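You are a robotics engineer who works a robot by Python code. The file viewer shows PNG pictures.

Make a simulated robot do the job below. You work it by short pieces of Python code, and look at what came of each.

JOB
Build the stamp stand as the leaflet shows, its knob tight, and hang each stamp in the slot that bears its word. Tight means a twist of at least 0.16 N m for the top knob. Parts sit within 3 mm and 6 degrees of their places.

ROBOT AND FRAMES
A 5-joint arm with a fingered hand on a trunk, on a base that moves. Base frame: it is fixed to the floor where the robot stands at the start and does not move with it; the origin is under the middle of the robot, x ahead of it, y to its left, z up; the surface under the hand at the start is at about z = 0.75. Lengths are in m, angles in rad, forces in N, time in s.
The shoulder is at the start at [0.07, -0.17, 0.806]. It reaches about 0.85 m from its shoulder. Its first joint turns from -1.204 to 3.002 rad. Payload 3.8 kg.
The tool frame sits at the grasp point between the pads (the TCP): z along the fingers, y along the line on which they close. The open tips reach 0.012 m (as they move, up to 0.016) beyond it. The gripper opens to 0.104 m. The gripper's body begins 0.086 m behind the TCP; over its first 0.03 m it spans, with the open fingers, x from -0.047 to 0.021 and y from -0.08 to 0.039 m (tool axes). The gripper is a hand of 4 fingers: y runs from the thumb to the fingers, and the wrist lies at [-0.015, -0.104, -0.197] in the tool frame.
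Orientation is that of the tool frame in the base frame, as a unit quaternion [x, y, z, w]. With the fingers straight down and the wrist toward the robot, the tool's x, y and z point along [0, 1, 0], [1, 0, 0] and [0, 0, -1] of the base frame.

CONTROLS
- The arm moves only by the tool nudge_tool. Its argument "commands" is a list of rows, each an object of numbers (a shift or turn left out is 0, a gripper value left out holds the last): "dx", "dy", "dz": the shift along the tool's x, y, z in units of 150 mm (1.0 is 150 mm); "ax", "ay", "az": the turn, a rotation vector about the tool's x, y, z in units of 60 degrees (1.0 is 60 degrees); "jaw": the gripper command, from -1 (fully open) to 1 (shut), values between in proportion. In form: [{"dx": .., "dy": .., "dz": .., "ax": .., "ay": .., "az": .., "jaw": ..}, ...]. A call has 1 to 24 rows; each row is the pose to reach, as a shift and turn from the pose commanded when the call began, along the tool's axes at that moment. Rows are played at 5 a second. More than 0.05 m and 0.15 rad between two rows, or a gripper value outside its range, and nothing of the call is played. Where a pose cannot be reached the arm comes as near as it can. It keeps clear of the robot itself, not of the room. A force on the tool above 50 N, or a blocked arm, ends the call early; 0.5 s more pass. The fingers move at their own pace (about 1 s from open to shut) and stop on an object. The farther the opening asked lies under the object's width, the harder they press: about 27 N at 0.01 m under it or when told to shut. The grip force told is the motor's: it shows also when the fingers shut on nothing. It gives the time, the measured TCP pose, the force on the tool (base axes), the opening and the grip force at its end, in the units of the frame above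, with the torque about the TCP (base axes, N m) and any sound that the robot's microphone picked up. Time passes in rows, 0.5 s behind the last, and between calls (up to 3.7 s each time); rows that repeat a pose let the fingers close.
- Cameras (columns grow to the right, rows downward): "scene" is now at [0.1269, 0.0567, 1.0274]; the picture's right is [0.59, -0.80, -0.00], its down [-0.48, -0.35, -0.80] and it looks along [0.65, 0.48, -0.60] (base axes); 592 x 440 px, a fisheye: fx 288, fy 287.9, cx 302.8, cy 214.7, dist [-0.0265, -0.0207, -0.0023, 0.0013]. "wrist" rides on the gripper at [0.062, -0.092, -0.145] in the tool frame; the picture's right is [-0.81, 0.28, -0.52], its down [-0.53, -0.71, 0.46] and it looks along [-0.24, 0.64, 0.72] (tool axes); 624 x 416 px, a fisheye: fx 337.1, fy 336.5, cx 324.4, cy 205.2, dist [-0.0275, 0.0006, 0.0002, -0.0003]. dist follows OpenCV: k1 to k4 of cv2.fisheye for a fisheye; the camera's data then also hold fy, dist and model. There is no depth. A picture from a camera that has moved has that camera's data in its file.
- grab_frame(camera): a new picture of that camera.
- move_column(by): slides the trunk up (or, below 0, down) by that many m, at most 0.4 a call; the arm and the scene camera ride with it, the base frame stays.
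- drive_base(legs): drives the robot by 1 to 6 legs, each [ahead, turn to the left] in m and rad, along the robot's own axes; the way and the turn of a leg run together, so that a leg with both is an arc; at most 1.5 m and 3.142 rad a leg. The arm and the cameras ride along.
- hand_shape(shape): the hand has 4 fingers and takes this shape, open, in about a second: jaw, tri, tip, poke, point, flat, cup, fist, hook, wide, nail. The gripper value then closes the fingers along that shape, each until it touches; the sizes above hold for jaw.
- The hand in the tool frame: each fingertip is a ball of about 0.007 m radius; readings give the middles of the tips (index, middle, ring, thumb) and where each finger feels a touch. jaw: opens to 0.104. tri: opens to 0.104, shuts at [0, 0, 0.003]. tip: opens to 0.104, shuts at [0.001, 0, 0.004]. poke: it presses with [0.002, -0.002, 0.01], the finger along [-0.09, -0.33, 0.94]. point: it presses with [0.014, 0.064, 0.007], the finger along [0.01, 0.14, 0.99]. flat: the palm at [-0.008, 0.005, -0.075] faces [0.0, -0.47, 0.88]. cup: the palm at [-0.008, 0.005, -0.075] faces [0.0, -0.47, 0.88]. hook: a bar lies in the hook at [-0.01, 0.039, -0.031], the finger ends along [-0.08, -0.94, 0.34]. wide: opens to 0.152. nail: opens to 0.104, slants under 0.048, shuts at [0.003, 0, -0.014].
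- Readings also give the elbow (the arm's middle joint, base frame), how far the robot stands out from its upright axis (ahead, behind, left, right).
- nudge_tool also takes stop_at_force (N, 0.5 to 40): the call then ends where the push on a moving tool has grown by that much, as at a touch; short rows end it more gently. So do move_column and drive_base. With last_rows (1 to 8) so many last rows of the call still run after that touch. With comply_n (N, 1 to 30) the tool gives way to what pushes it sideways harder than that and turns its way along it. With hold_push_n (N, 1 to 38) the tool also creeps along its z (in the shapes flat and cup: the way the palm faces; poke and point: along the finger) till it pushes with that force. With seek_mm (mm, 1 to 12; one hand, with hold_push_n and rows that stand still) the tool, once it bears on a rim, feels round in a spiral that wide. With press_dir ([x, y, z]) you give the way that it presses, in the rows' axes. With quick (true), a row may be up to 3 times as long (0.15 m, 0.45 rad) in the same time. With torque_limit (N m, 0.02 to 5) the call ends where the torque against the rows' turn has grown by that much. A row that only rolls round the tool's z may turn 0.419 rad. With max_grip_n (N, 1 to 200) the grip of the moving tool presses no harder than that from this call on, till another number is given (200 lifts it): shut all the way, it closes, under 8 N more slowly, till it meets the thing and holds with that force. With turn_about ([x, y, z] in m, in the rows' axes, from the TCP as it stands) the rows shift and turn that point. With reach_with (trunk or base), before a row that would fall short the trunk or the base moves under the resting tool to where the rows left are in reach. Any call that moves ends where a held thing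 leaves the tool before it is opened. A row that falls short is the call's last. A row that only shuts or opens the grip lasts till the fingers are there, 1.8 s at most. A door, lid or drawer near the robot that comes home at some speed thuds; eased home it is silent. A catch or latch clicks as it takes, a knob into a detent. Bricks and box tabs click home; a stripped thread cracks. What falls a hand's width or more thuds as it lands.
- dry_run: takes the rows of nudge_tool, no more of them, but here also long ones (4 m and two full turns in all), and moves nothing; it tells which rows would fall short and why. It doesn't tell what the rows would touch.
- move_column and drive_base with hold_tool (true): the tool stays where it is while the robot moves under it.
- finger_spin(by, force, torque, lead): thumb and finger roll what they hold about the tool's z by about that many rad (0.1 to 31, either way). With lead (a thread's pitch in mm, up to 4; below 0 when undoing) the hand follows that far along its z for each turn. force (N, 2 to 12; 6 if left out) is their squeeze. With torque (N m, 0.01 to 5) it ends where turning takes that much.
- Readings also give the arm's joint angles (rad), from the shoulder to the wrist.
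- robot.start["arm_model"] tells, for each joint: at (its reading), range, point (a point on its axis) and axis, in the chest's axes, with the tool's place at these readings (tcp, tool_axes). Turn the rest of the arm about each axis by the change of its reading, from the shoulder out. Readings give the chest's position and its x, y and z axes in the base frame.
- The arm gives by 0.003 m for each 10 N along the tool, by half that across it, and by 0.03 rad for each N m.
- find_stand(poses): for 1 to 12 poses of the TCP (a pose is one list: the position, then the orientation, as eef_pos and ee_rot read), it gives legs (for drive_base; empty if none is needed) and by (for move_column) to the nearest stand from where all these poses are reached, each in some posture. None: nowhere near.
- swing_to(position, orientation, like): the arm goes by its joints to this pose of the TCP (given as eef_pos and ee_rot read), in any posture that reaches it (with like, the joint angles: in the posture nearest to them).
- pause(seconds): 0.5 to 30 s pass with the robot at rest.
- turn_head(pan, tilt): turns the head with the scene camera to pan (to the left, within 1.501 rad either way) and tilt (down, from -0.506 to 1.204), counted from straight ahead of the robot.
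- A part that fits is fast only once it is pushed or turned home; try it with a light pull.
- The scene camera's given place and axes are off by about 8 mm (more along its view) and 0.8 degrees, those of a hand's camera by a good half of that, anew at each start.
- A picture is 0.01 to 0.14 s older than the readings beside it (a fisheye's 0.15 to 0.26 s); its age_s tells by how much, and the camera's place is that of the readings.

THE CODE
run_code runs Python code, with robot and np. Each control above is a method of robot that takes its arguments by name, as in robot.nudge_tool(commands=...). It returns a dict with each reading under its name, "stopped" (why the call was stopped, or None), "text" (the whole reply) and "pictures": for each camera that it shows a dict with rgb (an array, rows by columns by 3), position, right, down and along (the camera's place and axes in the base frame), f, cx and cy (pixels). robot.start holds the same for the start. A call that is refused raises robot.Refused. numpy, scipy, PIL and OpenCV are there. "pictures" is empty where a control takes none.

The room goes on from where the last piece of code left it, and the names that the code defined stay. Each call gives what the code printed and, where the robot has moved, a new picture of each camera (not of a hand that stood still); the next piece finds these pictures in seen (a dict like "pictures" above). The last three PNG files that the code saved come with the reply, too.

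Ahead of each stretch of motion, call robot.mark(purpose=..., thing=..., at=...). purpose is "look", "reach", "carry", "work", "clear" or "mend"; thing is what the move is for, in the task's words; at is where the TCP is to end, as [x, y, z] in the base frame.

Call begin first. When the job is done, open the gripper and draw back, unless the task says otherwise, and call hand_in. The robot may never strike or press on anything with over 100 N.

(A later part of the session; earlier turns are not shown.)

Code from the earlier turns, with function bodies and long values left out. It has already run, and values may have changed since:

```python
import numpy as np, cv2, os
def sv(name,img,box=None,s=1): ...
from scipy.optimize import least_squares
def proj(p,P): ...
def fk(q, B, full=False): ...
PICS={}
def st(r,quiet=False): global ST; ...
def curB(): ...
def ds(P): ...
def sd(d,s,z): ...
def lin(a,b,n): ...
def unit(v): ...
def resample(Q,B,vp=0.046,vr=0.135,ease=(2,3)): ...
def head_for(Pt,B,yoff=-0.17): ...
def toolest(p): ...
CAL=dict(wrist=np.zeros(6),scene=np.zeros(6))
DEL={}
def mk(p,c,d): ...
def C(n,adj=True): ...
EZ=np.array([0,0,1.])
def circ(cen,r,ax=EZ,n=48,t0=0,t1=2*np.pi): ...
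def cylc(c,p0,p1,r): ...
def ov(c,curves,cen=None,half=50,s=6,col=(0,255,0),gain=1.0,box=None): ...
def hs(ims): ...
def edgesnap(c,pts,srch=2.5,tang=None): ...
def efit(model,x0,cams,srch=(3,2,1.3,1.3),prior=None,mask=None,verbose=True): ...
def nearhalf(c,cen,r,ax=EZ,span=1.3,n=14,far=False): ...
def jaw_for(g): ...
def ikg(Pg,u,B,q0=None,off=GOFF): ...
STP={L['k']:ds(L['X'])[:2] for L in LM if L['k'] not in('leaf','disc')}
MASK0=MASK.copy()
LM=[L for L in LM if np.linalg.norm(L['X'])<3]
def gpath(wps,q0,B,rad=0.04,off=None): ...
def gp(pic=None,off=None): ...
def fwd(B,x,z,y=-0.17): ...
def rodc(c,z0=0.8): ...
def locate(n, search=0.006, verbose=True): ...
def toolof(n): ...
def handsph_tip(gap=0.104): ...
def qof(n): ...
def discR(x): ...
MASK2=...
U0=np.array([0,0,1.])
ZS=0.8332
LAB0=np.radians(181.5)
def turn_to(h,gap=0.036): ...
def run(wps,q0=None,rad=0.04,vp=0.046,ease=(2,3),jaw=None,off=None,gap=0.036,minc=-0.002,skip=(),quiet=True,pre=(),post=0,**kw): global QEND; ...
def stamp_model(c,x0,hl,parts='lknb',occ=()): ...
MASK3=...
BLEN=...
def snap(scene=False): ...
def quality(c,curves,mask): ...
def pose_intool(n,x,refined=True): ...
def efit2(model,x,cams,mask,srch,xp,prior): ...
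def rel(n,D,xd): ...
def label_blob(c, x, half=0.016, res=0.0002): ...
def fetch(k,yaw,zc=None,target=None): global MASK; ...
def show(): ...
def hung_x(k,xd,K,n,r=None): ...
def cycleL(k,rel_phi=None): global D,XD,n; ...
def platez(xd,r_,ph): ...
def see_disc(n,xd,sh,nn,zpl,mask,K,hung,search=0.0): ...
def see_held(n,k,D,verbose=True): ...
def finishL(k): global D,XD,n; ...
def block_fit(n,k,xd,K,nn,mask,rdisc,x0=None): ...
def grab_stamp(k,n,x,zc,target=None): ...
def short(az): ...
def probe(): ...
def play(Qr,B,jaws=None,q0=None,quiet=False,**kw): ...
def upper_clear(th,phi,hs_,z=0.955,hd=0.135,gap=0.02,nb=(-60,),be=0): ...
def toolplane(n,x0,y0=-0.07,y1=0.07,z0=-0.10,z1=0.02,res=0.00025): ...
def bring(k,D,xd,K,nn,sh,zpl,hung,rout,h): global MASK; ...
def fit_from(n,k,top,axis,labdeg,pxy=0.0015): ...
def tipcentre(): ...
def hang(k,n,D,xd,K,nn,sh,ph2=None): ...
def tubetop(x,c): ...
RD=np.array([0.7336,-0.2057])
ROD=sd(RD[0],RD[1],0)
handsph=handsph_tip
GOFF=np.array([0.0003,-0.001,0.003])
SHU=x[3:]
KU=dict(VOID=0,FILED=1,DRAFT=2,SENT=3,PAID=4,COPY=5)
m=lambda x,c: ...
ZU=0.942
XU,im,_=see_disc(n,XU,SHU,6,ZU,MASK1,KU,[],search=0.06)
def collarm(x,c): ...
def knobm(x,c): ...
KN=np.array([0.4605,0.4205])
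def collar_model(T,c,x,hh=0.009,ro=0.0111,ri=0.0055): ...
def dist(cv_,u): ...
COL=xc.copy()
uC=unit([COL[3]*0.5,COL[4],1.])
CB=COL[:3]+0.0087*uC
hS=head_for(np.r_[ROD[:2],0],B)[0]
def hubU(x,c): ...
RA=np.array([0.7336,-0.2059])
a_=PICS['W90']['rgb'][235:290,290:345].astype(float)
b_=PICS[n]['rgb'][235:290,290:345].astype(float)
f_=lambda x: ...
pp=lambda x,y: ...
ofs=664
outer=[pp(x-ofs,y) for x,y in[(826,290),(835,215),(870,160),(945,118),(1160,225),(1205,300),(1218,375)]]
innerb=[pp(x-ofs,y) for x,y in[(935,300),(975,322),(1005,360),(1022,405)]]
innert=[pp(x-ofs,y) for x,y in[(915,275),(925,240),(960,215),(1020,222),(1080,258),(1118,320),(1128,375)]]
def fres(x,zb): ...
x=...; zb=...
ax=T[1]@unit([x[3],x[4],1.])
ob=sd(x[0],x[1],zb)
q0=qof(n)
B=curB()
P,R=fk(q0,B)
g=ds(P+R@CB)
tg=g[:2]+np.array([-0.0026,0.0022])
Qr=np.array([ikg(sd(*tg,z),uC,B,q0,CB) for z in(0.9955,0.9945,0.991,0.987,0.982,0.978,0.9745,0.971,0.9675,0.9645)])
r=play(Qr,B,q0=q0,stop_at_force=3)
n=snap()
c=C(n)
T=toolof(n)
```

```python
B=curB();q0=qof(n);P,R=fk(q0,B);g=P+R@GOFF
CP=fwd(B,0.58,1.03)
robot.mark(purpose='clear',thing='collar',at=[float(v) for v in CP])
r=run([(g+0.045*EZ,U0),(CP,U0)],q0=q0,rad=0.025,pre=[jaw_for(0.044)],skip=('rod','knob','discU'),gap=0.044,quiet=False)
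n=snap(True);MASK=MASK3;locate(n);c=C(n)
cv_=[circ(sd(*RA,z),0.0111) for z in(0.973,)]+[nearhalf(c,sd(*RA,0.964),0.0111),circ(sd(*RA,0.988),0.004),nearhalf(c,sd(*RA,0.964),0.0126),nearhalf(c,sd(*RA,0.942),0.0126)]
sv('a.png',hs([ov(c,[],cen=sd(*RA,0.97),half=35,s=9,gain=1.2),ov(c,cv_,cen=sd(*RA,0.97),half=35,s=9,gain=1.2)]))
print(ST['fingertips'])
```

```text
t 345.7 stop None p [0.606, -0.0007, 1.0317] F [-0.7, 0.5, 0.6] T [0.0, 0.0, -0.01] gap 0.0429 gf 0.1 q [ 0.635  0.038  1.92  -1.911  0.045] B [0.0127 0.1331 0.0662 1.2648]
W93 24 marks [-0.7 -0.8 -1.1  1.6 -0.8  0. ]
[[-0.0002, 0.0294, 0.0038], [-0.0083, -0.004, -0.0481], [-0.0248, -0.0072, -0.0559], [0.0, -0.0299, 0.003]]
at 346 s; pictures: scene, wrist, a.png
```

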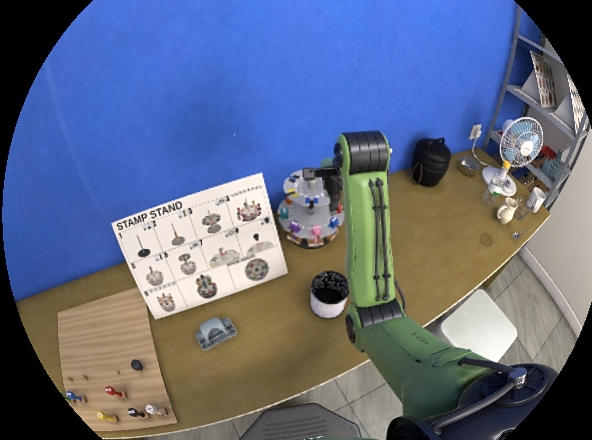

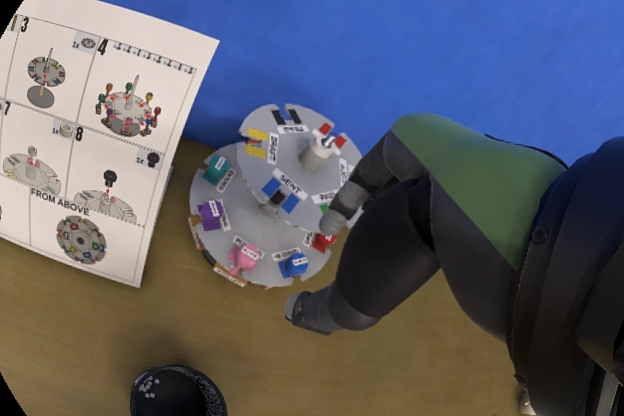

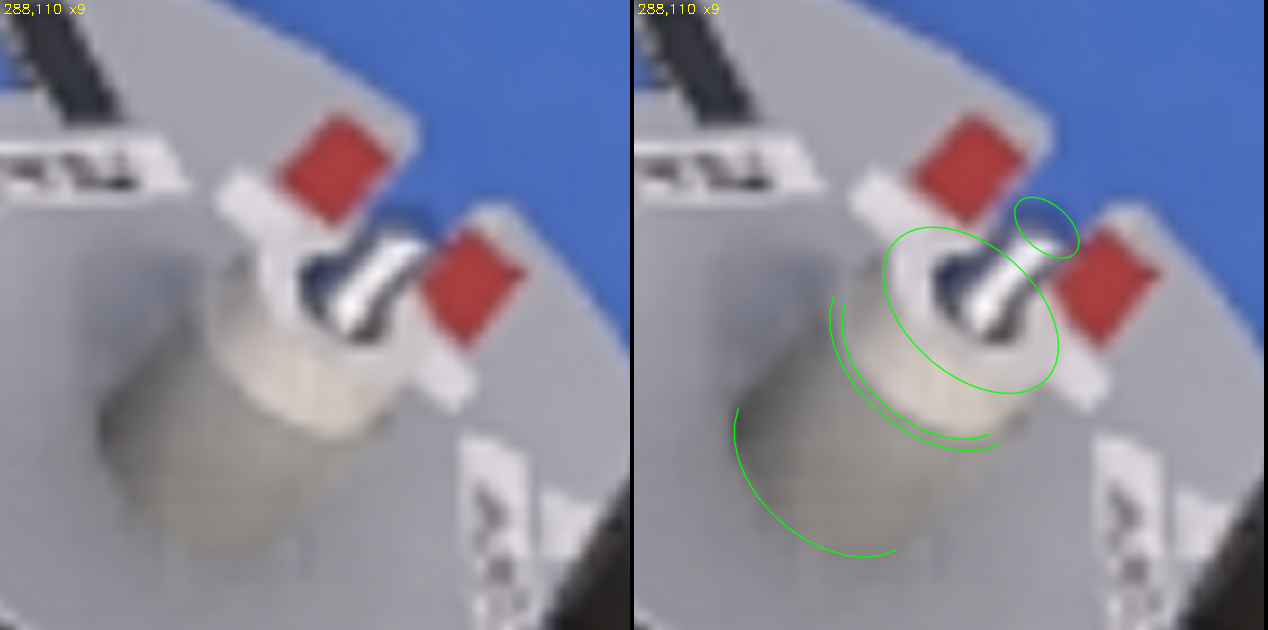

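```python
print(KN,handsph is handsph_tip)
KP=sd(KN[0],KN[1],0.783);B=curB();hK=head_for(KP,B);print(hK)
robot.mark(purpose='reach',thing='knob',at=[float(v) for v in KP])
turn_to(hK[0],0.044);n0=snap();print(probe())
g=gp();mid=KP+0.11*EZ+0.2*np.r_[(g-KP)[:2],0]
r=run([(mid,U0),(KP+0.03*EZ,U0)],rad=0.05,gap=0.044,skip=('knob',),quiet=False)
n=snap();MASK=MASK3;locate(n0);locate(n)
sv('a.png',PICS[n]['rgb'],s=2)
sv('b.png',hs([ov(C(k),[],cen=sd(KN[0],KN[1],0.777),half=40,s=8,gain=1.8) for k in(n0,n)]))
```

```text
[0.4605 0.4205] True
(np.float64(1.259671009454148), np.float64(0.4767755793517295))
[ 0.062 -0.062]
t 351.0 stop None p [0.3207, 0.5386, 0.8162] F [0.1, 0.0, 0.4] T [0.02, 0.0, 0.01] gap 0.0429 gf 0.1 q [ 0.016  0.019  1.97  -1.339  0.037] B [0.0128 0.1332 1.2462 1.2648]
W94 6 marks [ 0.1 -0.3  0.   0.2 -0.1 -0.1]
W95 4 marks [ 2.5 -1.3 -2.3  0.1  0.2  0.6]
at 351 s; pictures: scene, wrist, a.png, b.png
```

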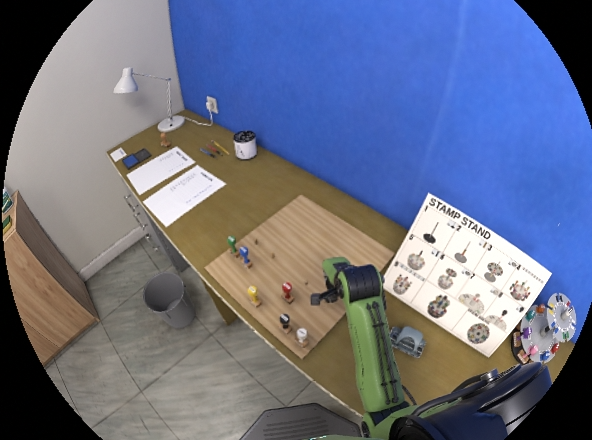

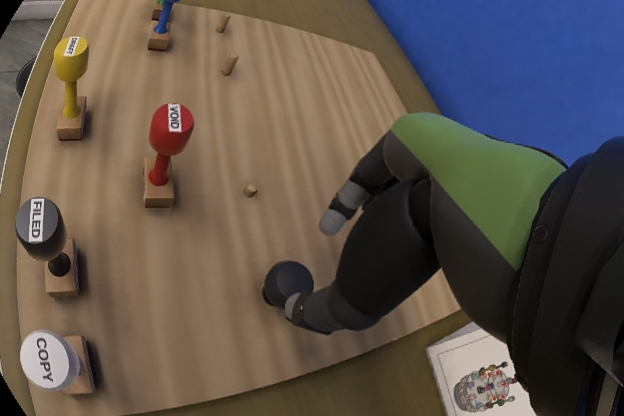

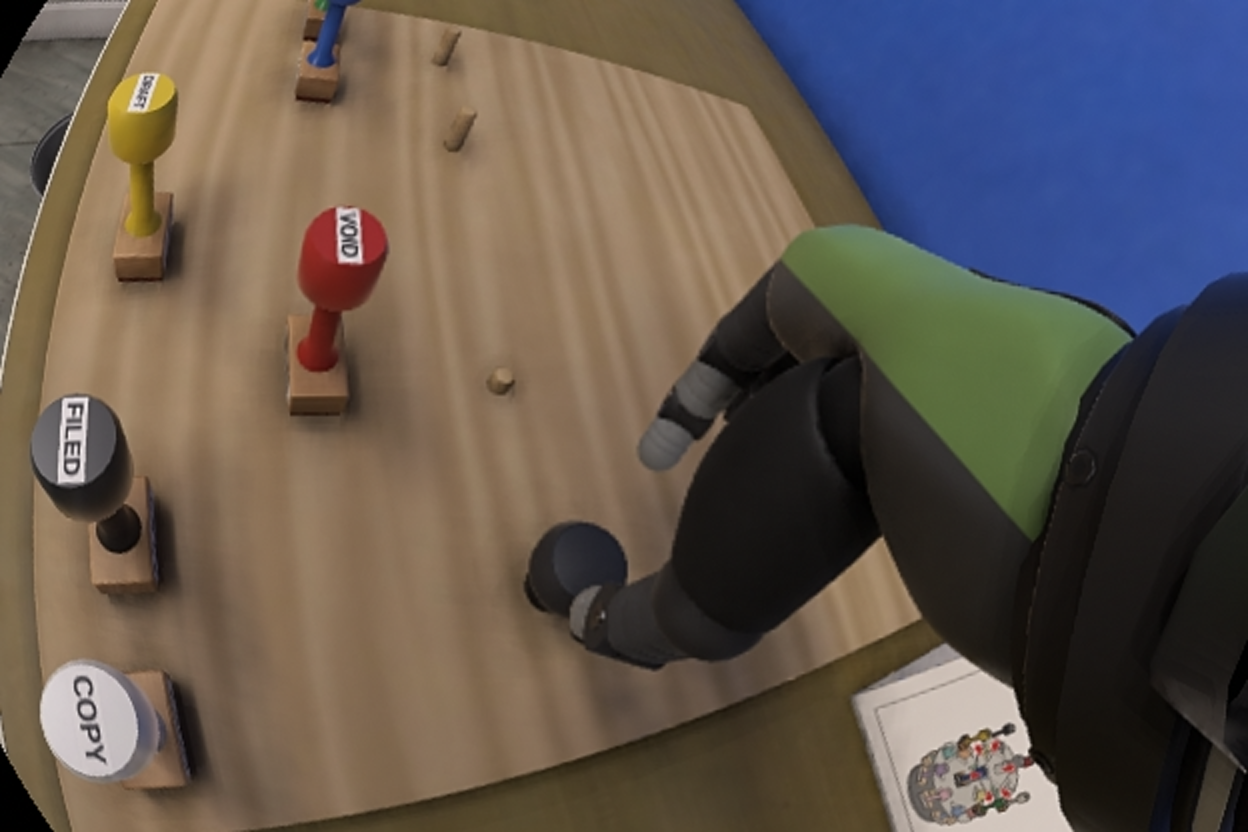

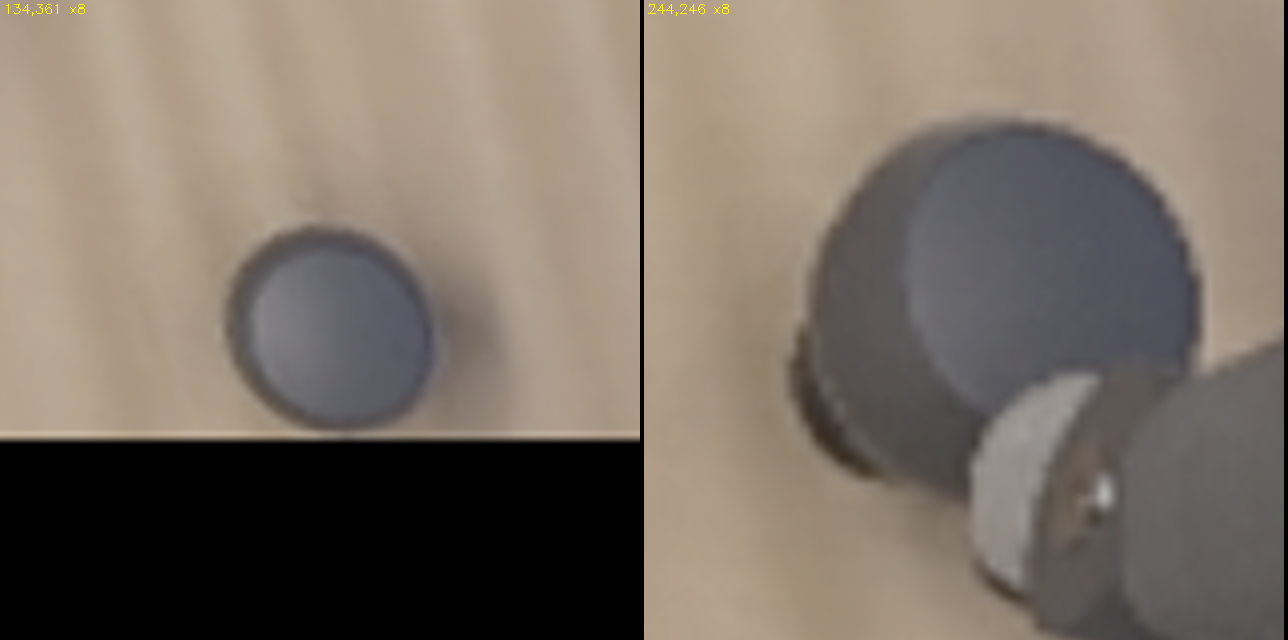

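```python
K0=sd(KN[0],KN[1],0.777);L_=[]
for k in PICS:
    if not k.startswith('W') or not k[1:].isdigit():continue
    c=C(k);v=K0-c['position'];dd=np.linalg.norm(v);uv=proj(c,K0)[0]
    if v@c['along']>0 and 20<uv[0]<600 and 20<uv[1]<400 and MASK0[int(uv[1]),int(uv[0])]==0 and dd<0.36:L_.append((np.degrees(np.arccos(-v[2]/dd)),dd,k))
L_.sort(reverse=True);print([(k,int(a),round(d,2)) for a,d,k in L_])
sv('a.png',hs([ov(C(k),[],cen=K0,half=int(9/d),s=int(200*d/9),gain=1.8) for a,d,k in L_[:4]]))
print([(L['k'],L['X'].round(3)) for L in LM if not L.get('gone') and not L.get('manual') and len(L['obs'])>=3 and ds(L['X'])[1]>0.3])
```

```text
[('W31', 45, np.float64(0.33)), ('W7', 35, np.float64(0.27)), ('W95', 29, np.float64(0.22)), ('W6', 29, np.float64(0.31)), ('W47', 11, np.float64(0.33)), ('W77', 9, np.float64(0.35))]
[('leaf', array([0.583, 0.488, 0.923])), ('leaf', array([0.56 , 0.514, 0.9  ])), ('leaf', array([0.518, 0.499, 0.824])), ('leaf', array([0.531, 0.477, 0.833])), ('leaf', array([0.55 , 0.483, 0.868])), ('VOID', array([0.227, 0.592, 0.834])), ('DRAFT', array([0.145, 0.623, 0.834])), ('FILED', array([0.18 , 0.517, 0.834])), ('PAID', array([0.157, 0.805, 0.833])), ('SENT', array([0.174, 0.752, 0.833])), ('paper', array([0.243, 1.152, 0.748])), ('paper', array([0.184, 1.241, 0.749])), ('paper', array([0.159, 1.163, 0.748])), ('paper', array([0.1  , 1.272, 0.748])), ('paper', array([0.237, 1.395, 0.755]))]
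at 351 s; pictures: a.png
```

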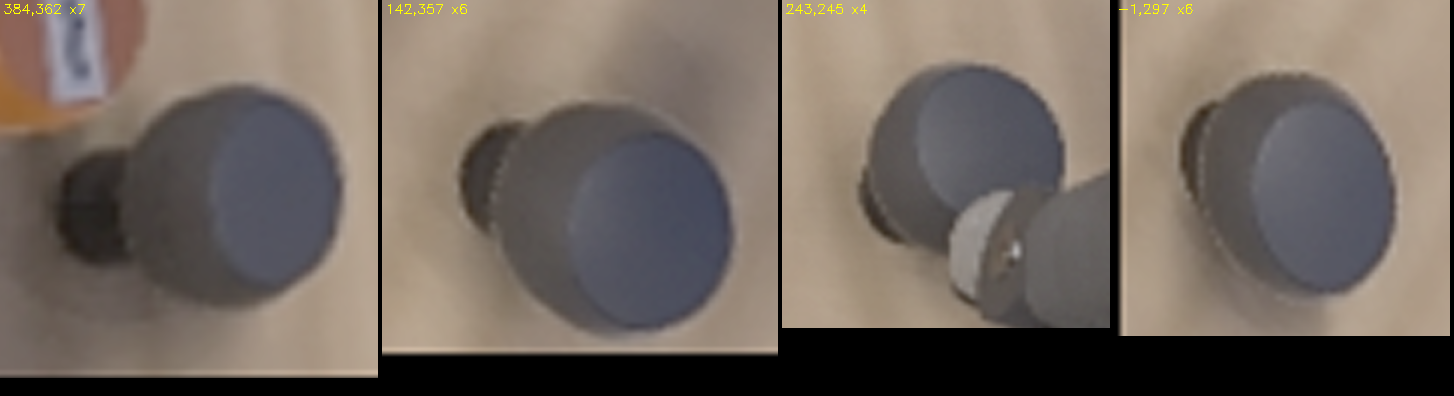

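```python
def knob_curves(c,o,M,s):
    # o = centre of the top; s = rt, rm, depth of the bulge, curvature, stem r, length
    rt,rm,dm,kc,rs,Lk=s;ax=M[:,2];v=M.T@(c['position']-o);tn=np.hypot(v[0],v[1])/v[2]
    out=[circ(o,rt,ax,36)]
    az=np.linspace(-1.75,1.75,25);p0=np.arctan2(v[1],v[0])
    dr=-tn*np.cos(az)*-1.0          # slope of the profile where it grazes the line of sight
    z=np.clip(-dm-dr/(2*kc)*1.0,-0.021,-0.001);r=rm-kc*(z+dm)**2
    out.append(np.c_[r*np.cos(p0+az),r*np.sin(p0+az),z]@M.T+o)
    if tn>0.45:out.append(nearhalf(c,o-Lk*ax,rs,ax,span=min(1.3,(tn-0.3)*3),n=12))
    return out
def km(x,c): return knob_curves(c,sd(*x[:3]),np.eye(3),x[3:9])
x0=np.r_[KN,0.790,0.0125,0.0155,0.009,35,0.0088,0.032]
names=['W31','W7','W6','W47','W77','W94']
cams=[C(k) for k in names]
xk=efit(km,x0,cams,srch=(2.5,1.5,1.3),prior=[1,1,1,1,1,0.003,15,1,1])
sv('a.png',hs([ov(c,km(xk,c),cen=K0,half=28,s=5,gain=1.8) for c in cams[:4]+[C(n),C(n,False)]]))
```

```text
fit [ 0.4613  0.4202  0.7909  0.0129  0.0155  0.0095 49.216   0.0087  0.0335] n 343 med 0.21
at 351 s; pictures: a.png
```

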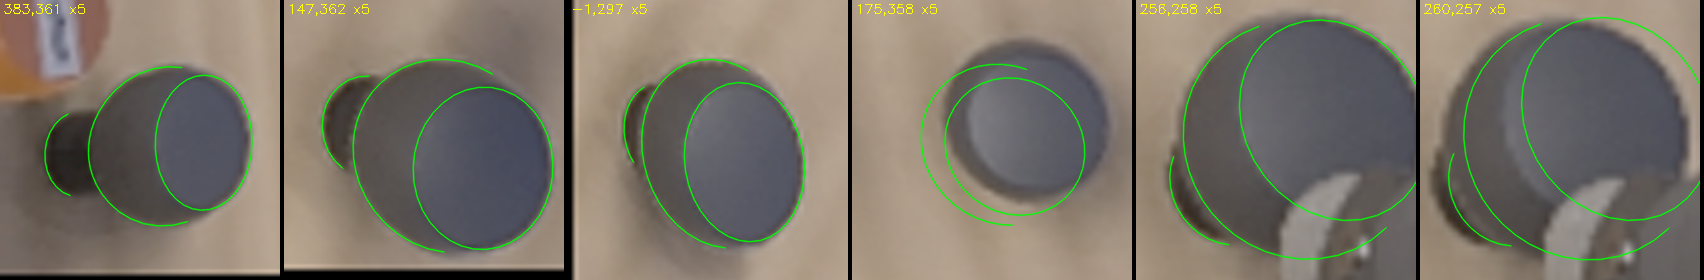

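```python
names=['W31','W7','W6','W94',n];cams=[C(k) for k in names]
xk=efit(km,xk,cams,srch=(1.5,1.3),prior=[1,1,1,1,1,0.003,15,1,1],mask=MASK3*0);KS=xk[3:9].copy()
xk1=efit(km,xk,[C(n)],srch=(1.5,1.3),prior=[1,1]+[1e-6]*7,mask=MASK3)
GK=np.array([-0.0003,0.0003,0.0035]);G=sd(xk1[0],xk1[1],xk[2]-KS[2]-0.0005)
B=curB();q0=qof(n);print('now',ds(fk(q0,B)[0]+fk(q0,B)[1]@GK),'to',ds(G))
Q=gpath([(G+0.016*EZ,U0),(G,U0)],q0,B,rad=0.005,off=GK);Q1=resample(Q,B,vp=0.012,ease=(1,2))
r=play(Q1,B,q0=q0);assert not r['stopped']
n=snap();locate(n);c=C(n);T=toolof(n)
xk2=efit(km,xk1,[c],srch=(3,1.5,1.3),prior=[1,1]+[1e-6]*7,mask=MASK3);print('top in tool',(T[1].T@(sd(*xk2[:3])-T[0])*1e3).round(1),ST['fingertips'])
sv('a.png',ov(c,km(xk2,c),cen=K0,half=55,s=7,gain=1.8))
```

```text
fit [ 0.4609  0.4201  0.7914  0.0128  0.0156  0.0096 49.4623  0.0086  0.0335] n 330 med 0.23
fit [ 0.4607  0.4205  0.7914  0.0128  0.0156  0.0096 49.4623  0.0086  0.0335] n 63 med 0.23
now [0.4624 0.4234 0.8165] to [0.4607 0.4205 0.7814]
t 352.1 stop None p [0.3227, 0.5339, 0.781] F [0.2, -0.5, -0.3] T [-0.03, -0.02, 0.01] gap 0.0429 gf 0.1 q [-0.019  0.023  1.881 -1.218  0.026] B [0.0128 0.1332 1.2462 1.2648]
W96 1 marks [ 0.6 -3.3 -0.1  0.2  0.1  0.2]
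fit [ 0.4601  0.4228  0.7914  0.0128  0.0156  0.0096 49.4623  0.0086  0.0335] n 47 med 0.34
top in tool [ 2.2 -0.2 -8.4] [[-0.0002, 0.0294, 0.0038], [-0.0083, -0.004, -0.0481], [-0.0248, -0.0072, -0.0559], [0.0, -0.0299, 0.003]]
at 352 s; pictures: scene, wrist, a.png
```

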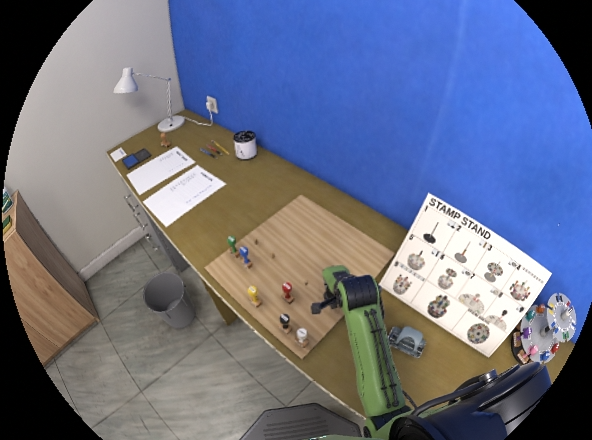

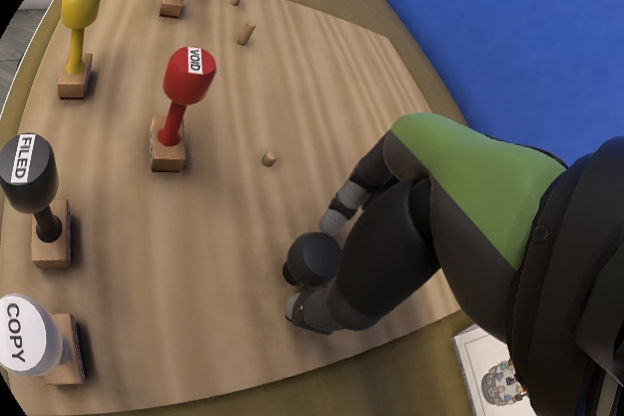

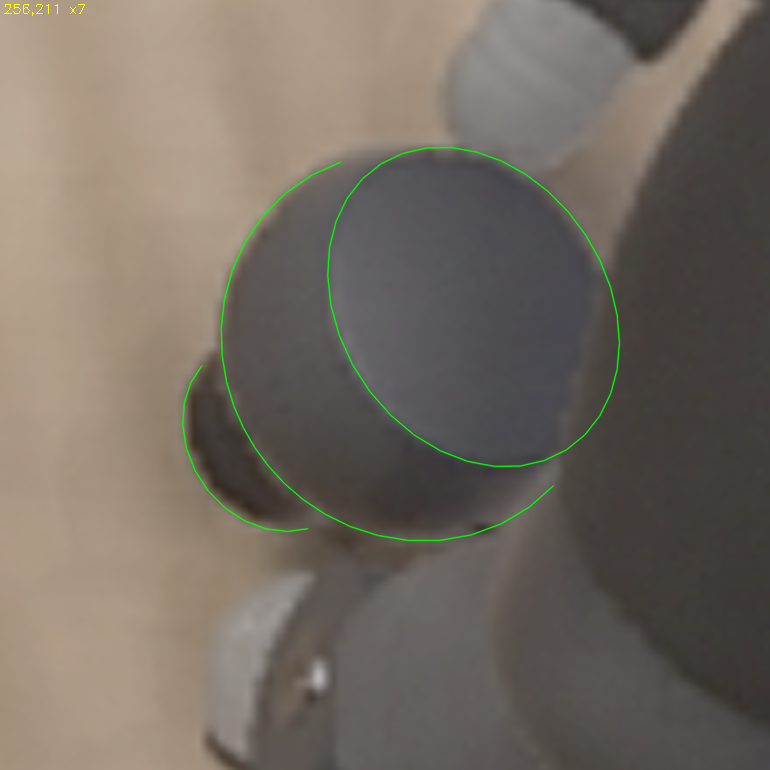

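```python
def stampfit(nn_,k,mask):
    c=C(nn_);x=np.r_[STP[k],ZS,0,0,LAB0]
    for s in((3,2),(2,1.3)):x=efit(stamp_model(c,x,BLEN[k]),x,[c],mask=mask,srch=s,prior=[1,1,1e-5,1e-5,1e-5,1],verbose=False)
    return x
def locate_by(nn_,models,mask,srch=(5,3,2,1.3,1.3),d0=None):
    p=PICS[nn_];d=np.zeros(6) if d0 is None else d0.copy();sg=np.array([.002]*3+[.003]*3)
    for s in srch:
        c=mk(p,CAL[p['cam']],d);X=[];U=[];N=[]
        for md in models:
            for k in md(c):
                u,nv,ok=edgesnap(c,k,s);ii=np.clip(u,0,[623,415]).astype(int);ok&=mask[ii[:,1],ii[:,0]]==0;X.append(k[ok]);U.append(u[ok]);N.append(nv[ok])
        X,U,N=map(np.vstack,(X,U,N))
        r=least_squares(lambda d:np.r_[((proj(mk(p,CAL[p['cam']],d),X)-U)*N).sum(1),0.35*d/sg],d,loss='cauchy',f_scale=0.35,x_scale=1e-3);d=r.x
    DEL[nn_]=d;print(nn_,(d*1e3).round(1),len(X),np.median(np.abs(r.fun)).round(2))
XS={k:stampfit('W95',k,MASK3) for k in('VOID','FILED','COPY','DRAFT')};print({k:(v[:2]-STP[k]).round(4) for k,v in XS.items()})
mods=[(lambda c,k=k:stamp_model(c,XS[k],BLEN[k])(XS[k],c)) for k in XS]+[lambda c:km(xk1,c)]
locate_by(n,mods,MASK3);c=C(n);T=toolof(n)
print('top in tool',(T[1].T@(sd(*xk1[:3])-T[0])*1e3).round(1))
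sv('a.png',ov(c,sum([m_(c) for m_ in mods],[]),box=(0,0,380,416),s=3,gain=1.3))
```

```text
{'VOID': array([-0.0002,  0.001 ]), 'FILED': array([-0.0003,  0.0005]), 'COPY': array([-0.0008,  0.0001]), 'DRAFT': array([0.0001, 0.0021])}
W96 [ 2.1 -2.  -3.7 -1.2  0.2 -1.8] 402 0.3
top in tool [ 1.6  1.4 -5.7]
at 352 s; pictures: a.png
```

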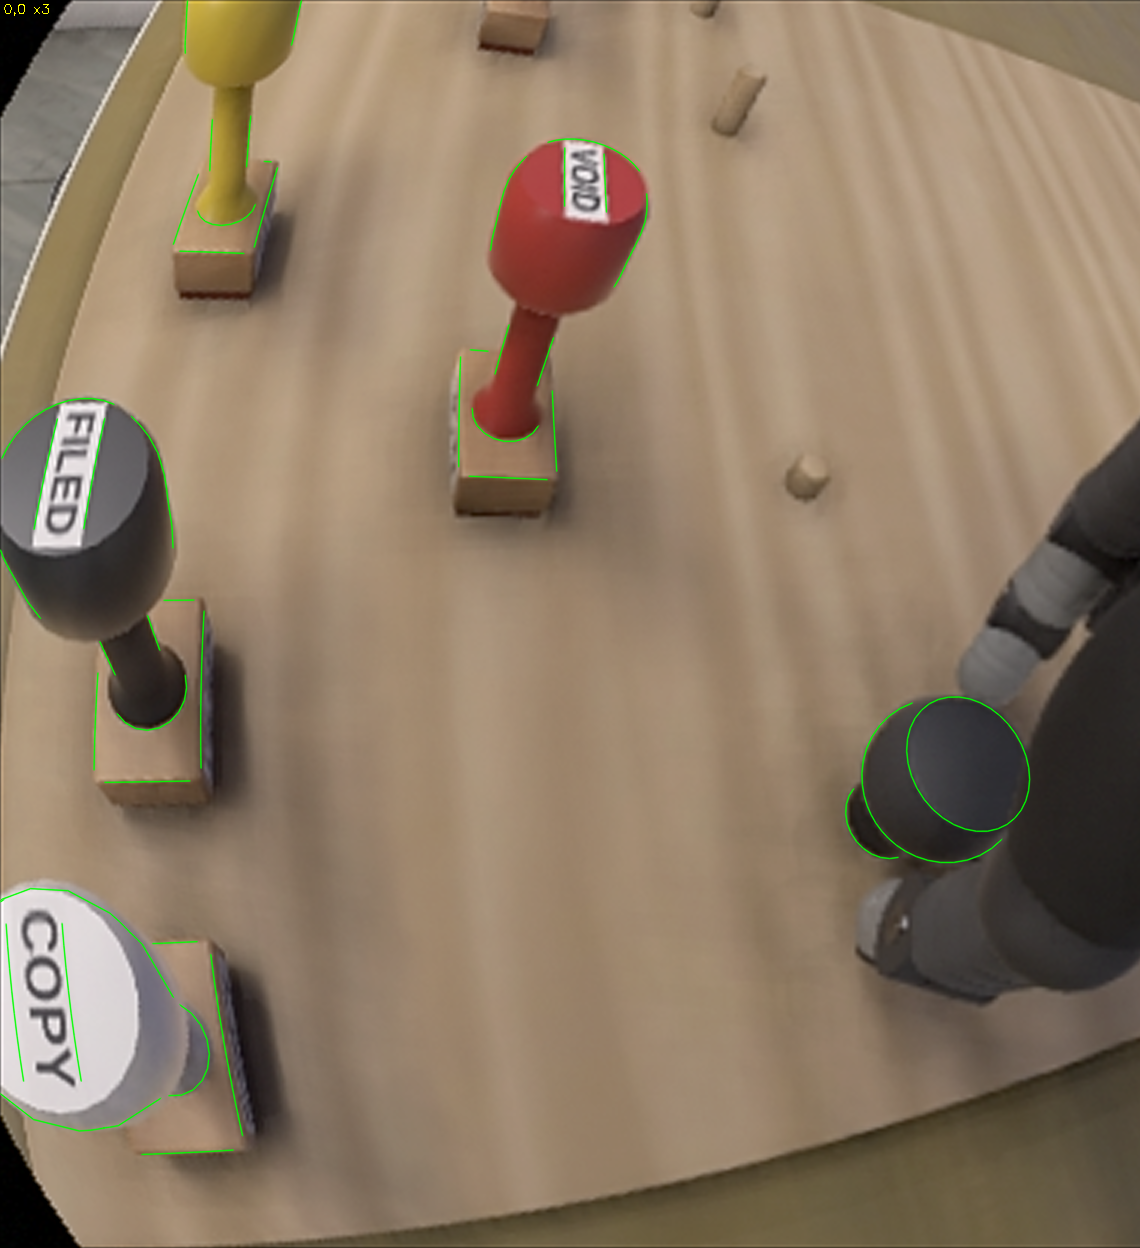

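```python
ft=np.array(ST['fingertips'])[[0,3]];cv_=[]
for p_ in ft:
    X=T[0]+T[1]@p_;cv_+=[circ(X,0.007,X-c['position']),X[None]]
o=sd(*xk1[:3]);cv_+=[circ(o-0.0096*EZ,0.0156),(o-0.0096*EZ)[None],lin(T[0]+T[1]@ft[0],T[0]+T[1]@ft[1],10)]
sv('a.png',ov(c,cv_,box=(265,195,375,335),s=7,gain=1.6))
```

```text
at 352 s; pictures: a.png
```

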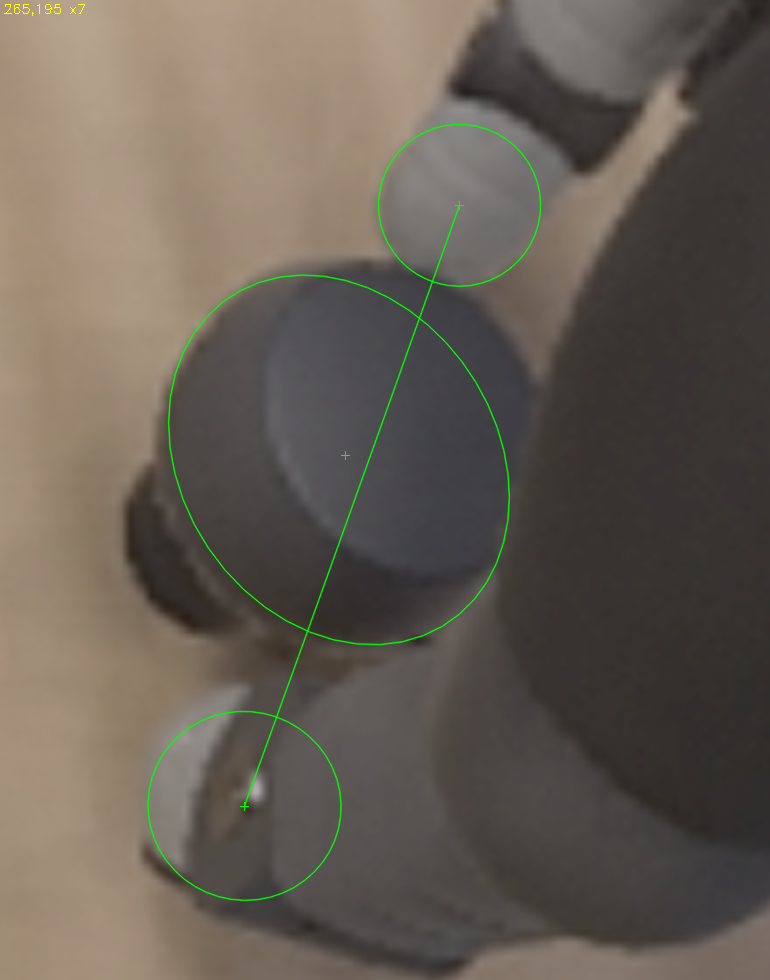

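```python
B=curB();q0=qof(n);P,R=fk(q0,B);G=P+R@(GK+np.array([0.0015,0.0005,0.0]));qg=ikg(G,U0,B,q0,GK)
r=play(np.array([qg,qg,qg]),B,[None,1.0,1.0],q0=q0,max_grip_n=9);print(r['touch'],r['fingertips'])
n=snap();nG=n;locate_by(n,mods,MASK2,d0=DEL['W96']);c=C(n);T=toolof(n)
def km6(x,c): return knob_curves(c,sd(*x[:3]),discR(np.r_[x[3:5],0]),KS)
xk2=efit(km6,np.r_[xk1[:3],0,0],[c],srch=(3,1.5,1.3),prior=[1,1,1e-4,0.05,0.05],mask=MASK2);print('top in tool',(T[1].T@(sd(*xk2[:3])-T[0])*1e3).round(1))
sv('a.png',hs([ov(c,[],cen=K0,half=55,s=5,gain=1.8),ov(c,km6(xk2,c),cen=K0,half=55,s=5,gain=1.8)]))
```

```text
t 354.0 stop None p [0.3203, 0.534, 0.781] F [-0.7, 0.6, 0.1] T [-0.02, 0.01, 0.02] gap 0.0236 gf 9.4 q [-0.023  0.019  1.885 -1.216  0.037] B [0.0128 0.1333 1.2462 1.2648]
[[0.0005, 0.0128, 0.002], None, None, [0.0006, -0.0154, 0.0015]] [[0.0007, 0.0172, 0.0038], [-0.0077, -0.0036, -0.0538], [-0.0244, -0.0074, -0.0626], [-0.0007, -0.0207, 0.0029]]
W97 [ 0.1 -1.  -0.9 -0.6  2.6 -2.1] 367 0.27
Traceback (most recent call last):
  File "code120", line 5, in <module>
    xk2=efit(km6,np.r_[xk1[:3],0,0],[c],srch=(3,1.5,1.3),prior=[1,1,1e-4,0.05,0.05],mask=MASK2);print('top in tool',(T[1].T@(sd(*xk2[:3])-T[0])*1e3).round(1))
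  File "code20", line 51, in efit
    r=least_squares(f,x,loss='cauchy',f_scale=0.35,x_scale=1e-3);x=r.x
ValueError: could not broadcast input array from shape (11,) into shape (17,)
at 354 s; pictures: scene, wrist
```

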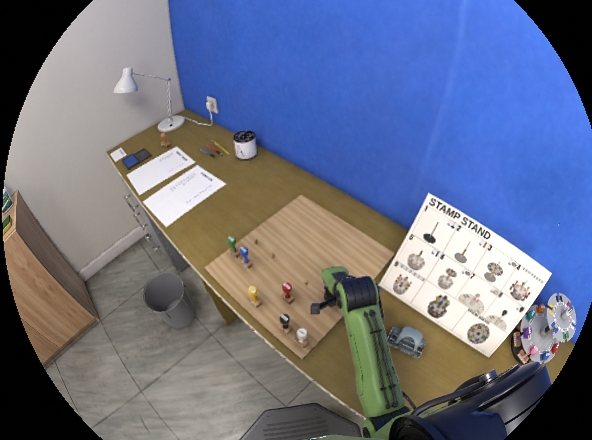

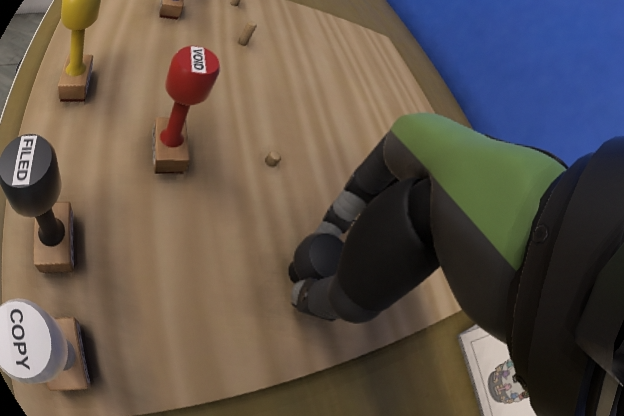

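```python
def knob_curves(c,o,M,s):
    rt,rm,dm,kc,rs,Lk=s;ax=M[:,2];v=M.T@(c['position']-o);tn=np.hypot(v[0],v[1])/v[2]
    az=np.linspace(-1.75,1.75,31);p0=np.arctan2(v[1],v[0]);dr=tn*np.cos(az)
    z=np.clip(-dm-dr/(2*kc),-0.021,-0.001);r=rm-kc*(z+dm)**2
    return [circ(o,rt,ax,48),np.c_[r*np.cos(p0+az),r*np.sin(p0+az),z]@M.T+o,nearhalf(c,o-Lk*ax,rs,ax,span=0.95,n=14)]
MASK5=MASK2.copy()
xk2=efit2(km6,np.r_[xk1[:3],0,0],[c],MASK5,(3,1.5,1.3),np.r_[xk1[:3],0,0],[0.003,0.003,2e-4,0.05,0.05]);print(xk2,'top in tool',(T[1].T@(sd(*xk2[:3])-T[0])*1e3).round(1))
im=ov(c,[],cen=K0,half=45,s=7,gain=2.0);cm=dict(c);cm['rgb']=np.where(MASK5[...,None]>0,(c['rgb']*0.5+[60,0,0]).astype(np.uint8),c['rgb'])
sv('a.png',hs([im,ov(cm,km6(xk2,c),cen=K0,half=45,s=7,gain=2.0)]))
```

```text
[ 0.4595  0.4203  0.7914  0.0104 -0.0542] top in tool [ 0.1  0.7 -8.8]
at 354 s; pictures: a.png
```

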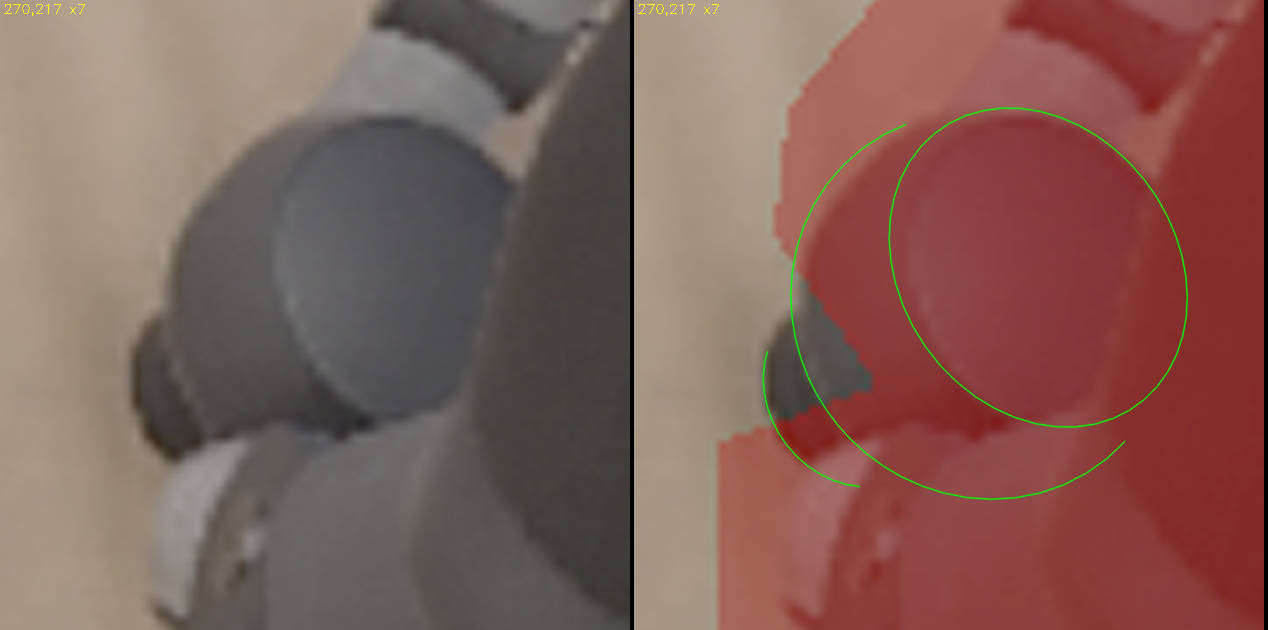

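```python
pl=np.array([(135,640),(135,475),(195,440),(270,412),(340,422),(430,400),(460,355),(480,250),(510,165),(590,-10)])/7.+[270,217]
MASK5=np.zeros_like(MASK2);cv2.fillPoly(MASK5,[np.vstack([pl,[(400,110),(624,130),(624,416),(500,416),(440,280),(370,330),(300,325)]]).astype(np.int32)],1)
def kmS(x,c): return knob_curves(c,sd(*x[:3]),np.eye(3),x[3:9])
xs=efit2(kmS,np.r_[xk1[:3],KS],[C('W95'),C('W96')],MASK3*0+cv2.erode(MASK3,np.ones((7,7),np.uint8)),(2,1.5,1.3),np.r_[xk1[:3],KS],[0.001,0.001,0.0005,1,1,0.002,15,0.0005,0.0005]);print(xs)
KS=xs[3:9].copy()
x0=np.r_[xs[:3],0,0];xk2=efit2(km6,x0,[c],MASK5,(3,1.5,1.3),x0,[0.003,0.003,2e-4,0.1,0.1]);DK=pose_intool(n,np.r_[xk2,0]);print(xk2,'top in tool',(DK[0]*1e3).round(1),'axis',DK[1][:,2])
sv('a.png',hs([ov(C('W96'),kmS(xs,C('W96')),cen=K0,half=45,s=7,gain=2.0),ov(c,km6(xk2,c),cen=K0,half=45,s=7,gain=2.0)]))
```

```text
[ 0.4606  0.4203  0.7917  0.0128  0.0157  0.0089 32.9263  0.0086  0.0333]
[ 0.4603  0.4195  0.7918  0.0234 -0.0156] top in tool [-1.   0.6 -9.1] axis [-0.     -0.027  -0.9996]
at 354 s; pictures: a.png
```

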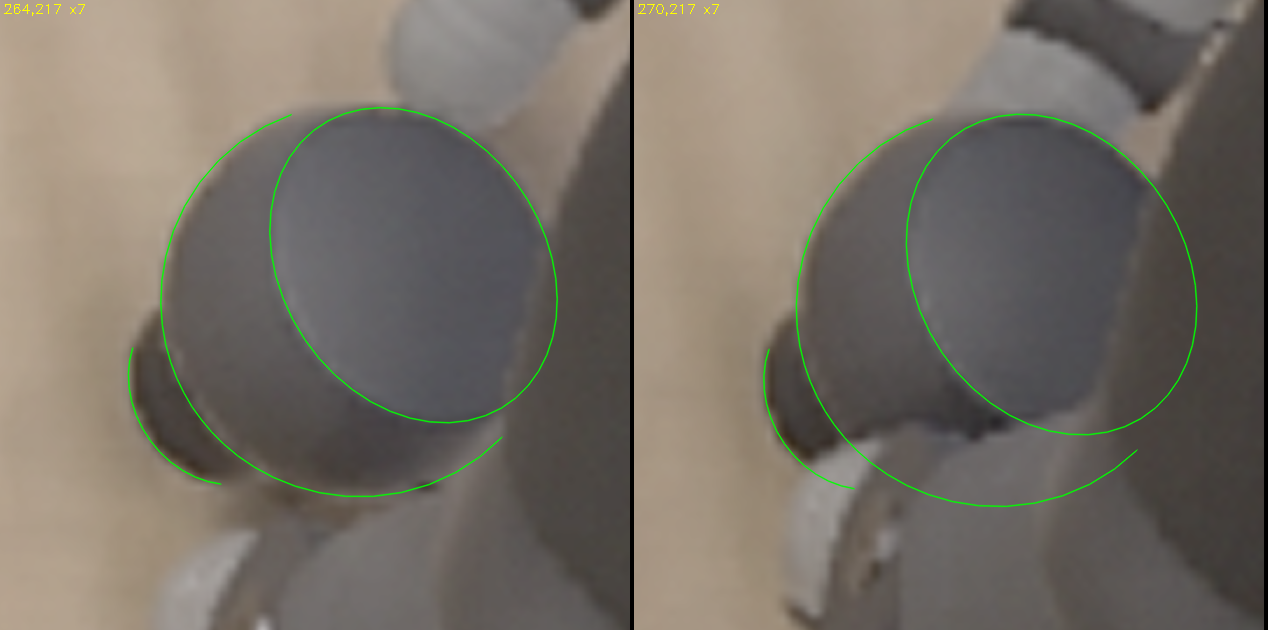

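```python
def see_knob(nn_,D0,ycen=None):
    c=C(nn_);T=toolof(nn_)
    def md(x,c):
        ax=T[1]@-unit([x[3],x[4],1.]);a=unit(np.cross(ax,T[1][:,1]));return knob_curves(c,T[0]+T[1]@x[:3],np.stack([a,np.cross(ax,a),ax],1),KS)
    x=efit2(md,D0,[c],MASK5,(3,1.5,1.3),D0,[0.003,0.0004,0.003,0.1,0.06]);u=unit([x[3],x[4],1.])
    print('knob top',(x[:3]*1e3).round(1),'down',u.round(3),'bottom',((x[:3]+KS[5]*u)*1e3).round(1),'q',quality(c,md(x,c),MASK5));return x,u,x[:3]+KS[5]*u,md(x,c)
DK0=np.r_[DK[0],-DK[1][0,2],-DK[1][1,2]]
B=curB();q0=qof(n);P,R=fk(q0,B);g=P+R@GK
robot.mark(purpose='carry',thing='knob',at=[float(ROD[0]),float(ROD[1]),1.005])
r=run([(g+0.09*EZ,U0),(fwd(B,0.58,1.04),U0)],q0=q0,off=GK,rad=0.05,gap=0.024,ease=(4,3),skip=('knob',));assert not r['stopped'];print(r['finger_gap'],r['finger_force'],r['touch'])
n=snap();xK,uK,KB,cv_=see_knob(n,DK0);c=C(n)
sv('a.png',hs([ov(c,[],box=(270,217,360,307),s=7,gain=2.0),ov(c,cv_,box=(270,217,360,307),s=7,gain=2.0)]))
```

```text
0.0233 8.8 [[0.0012, 0.0143, 0.002], None, None, [0.0003, -0.016, 0.0022]]
knob top [-0.8  0.4 -9.4] down [0.006 0.05  0.999] bottom [-0.6  2.1 23.9] q 0.78
at 356 s; pictures: scene, wrist, a.png
```

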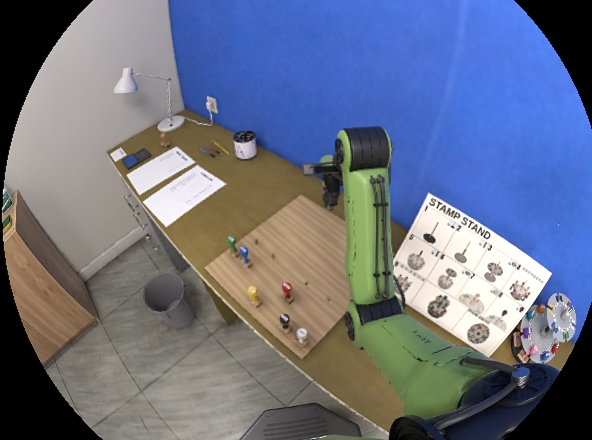

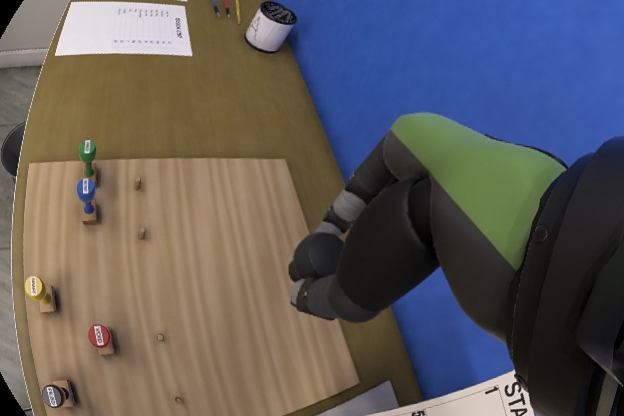

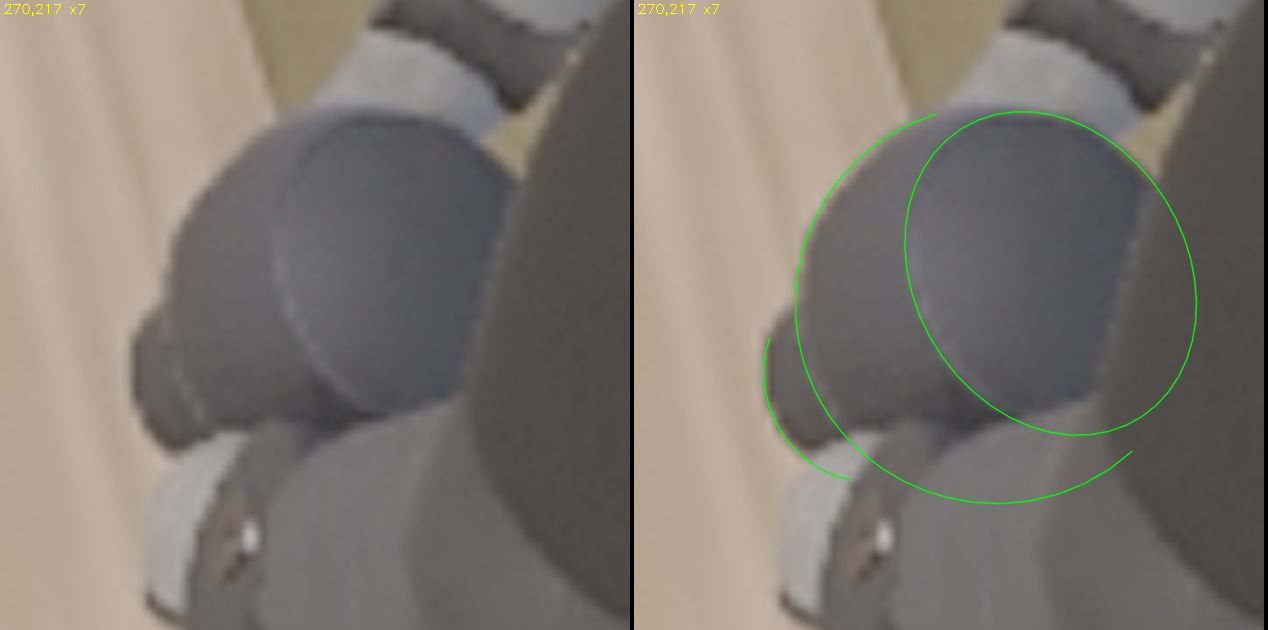

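```python
turn_to(hS,0.024);B=curB();print(B,probe());uT=unit([0,0.025,1.])
H=sd(*RA,0.9935)
r=run([(H+0.025*EZ+0.012*unit(np.r_[(gp()-H)[:2],0]),uT),(H,uT)],off=KB,rad=0.02,gap=0.024,ease=(2,5),skip=('rod','knob'),quiet=False)
n=snap();MASK=MASK2;locate(n);c=C(n);T=toolof(n)
xK,uK,KB,cv_=see_knob(n,xK);xd,im,ql=see_disc(n,XU,SHU,6,ZU,MASK2,KU,[],search=0.0)
print('knob bottom',ds(T[0]+T[1]@KB),'axis',T[1]@uK,RA)
cv2_=[circ(sd(*RA,0.973),0.0111),nearhalf(c,sd(*RA,0.964),0.0126),nearhalf(c,sd(*RA,0.942),0.0126)]+cylc(c,sd(*RA,0.974),sd(*RA,0.988),0.004)
sv('a.png',hs([ov(c,[],box=(240,217,350,327),s=6,gain=1.5),ov(c,cv_+cv2_,box=(240,217,350,327),s=6,gain=1.5)]))
```

```text
[0.0127 0.1331 0.0745 1.2648] [ 0.062 -0.062]
t 361.7 stop None p [0.7636, 0.0157, 1.0157] F [0.1, 0.2, -0.4] T [0.04, -0.02, 0.0] gap 0.0235 gf 9.1 q [ 1.011  0.03   1.045 -1.435  0.035] B [0.0128 0.1332 0.075  1.2648]
W99 10 marks [ 0.9 -0.4 -1.4 -1.  -1.1 -0.1]
knob top [ -0.9   0.4 -10.4] down [0.005 0.07  0.998] bottom [-0.7  2.7 22.8] q 0.62
disc [ 0.7338 -0.2058  0.9421  0.004  -0.0018 -0.456 ] deg -26.1 quality 0.91
knob bottom [ 0.7364 -0.2052  0.995 ] axis [ 0.0431  0.0107 -0.999 ] [ 0.7336 -0.2059]
at 362 s; pictures: scene, wrist, a.png
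```

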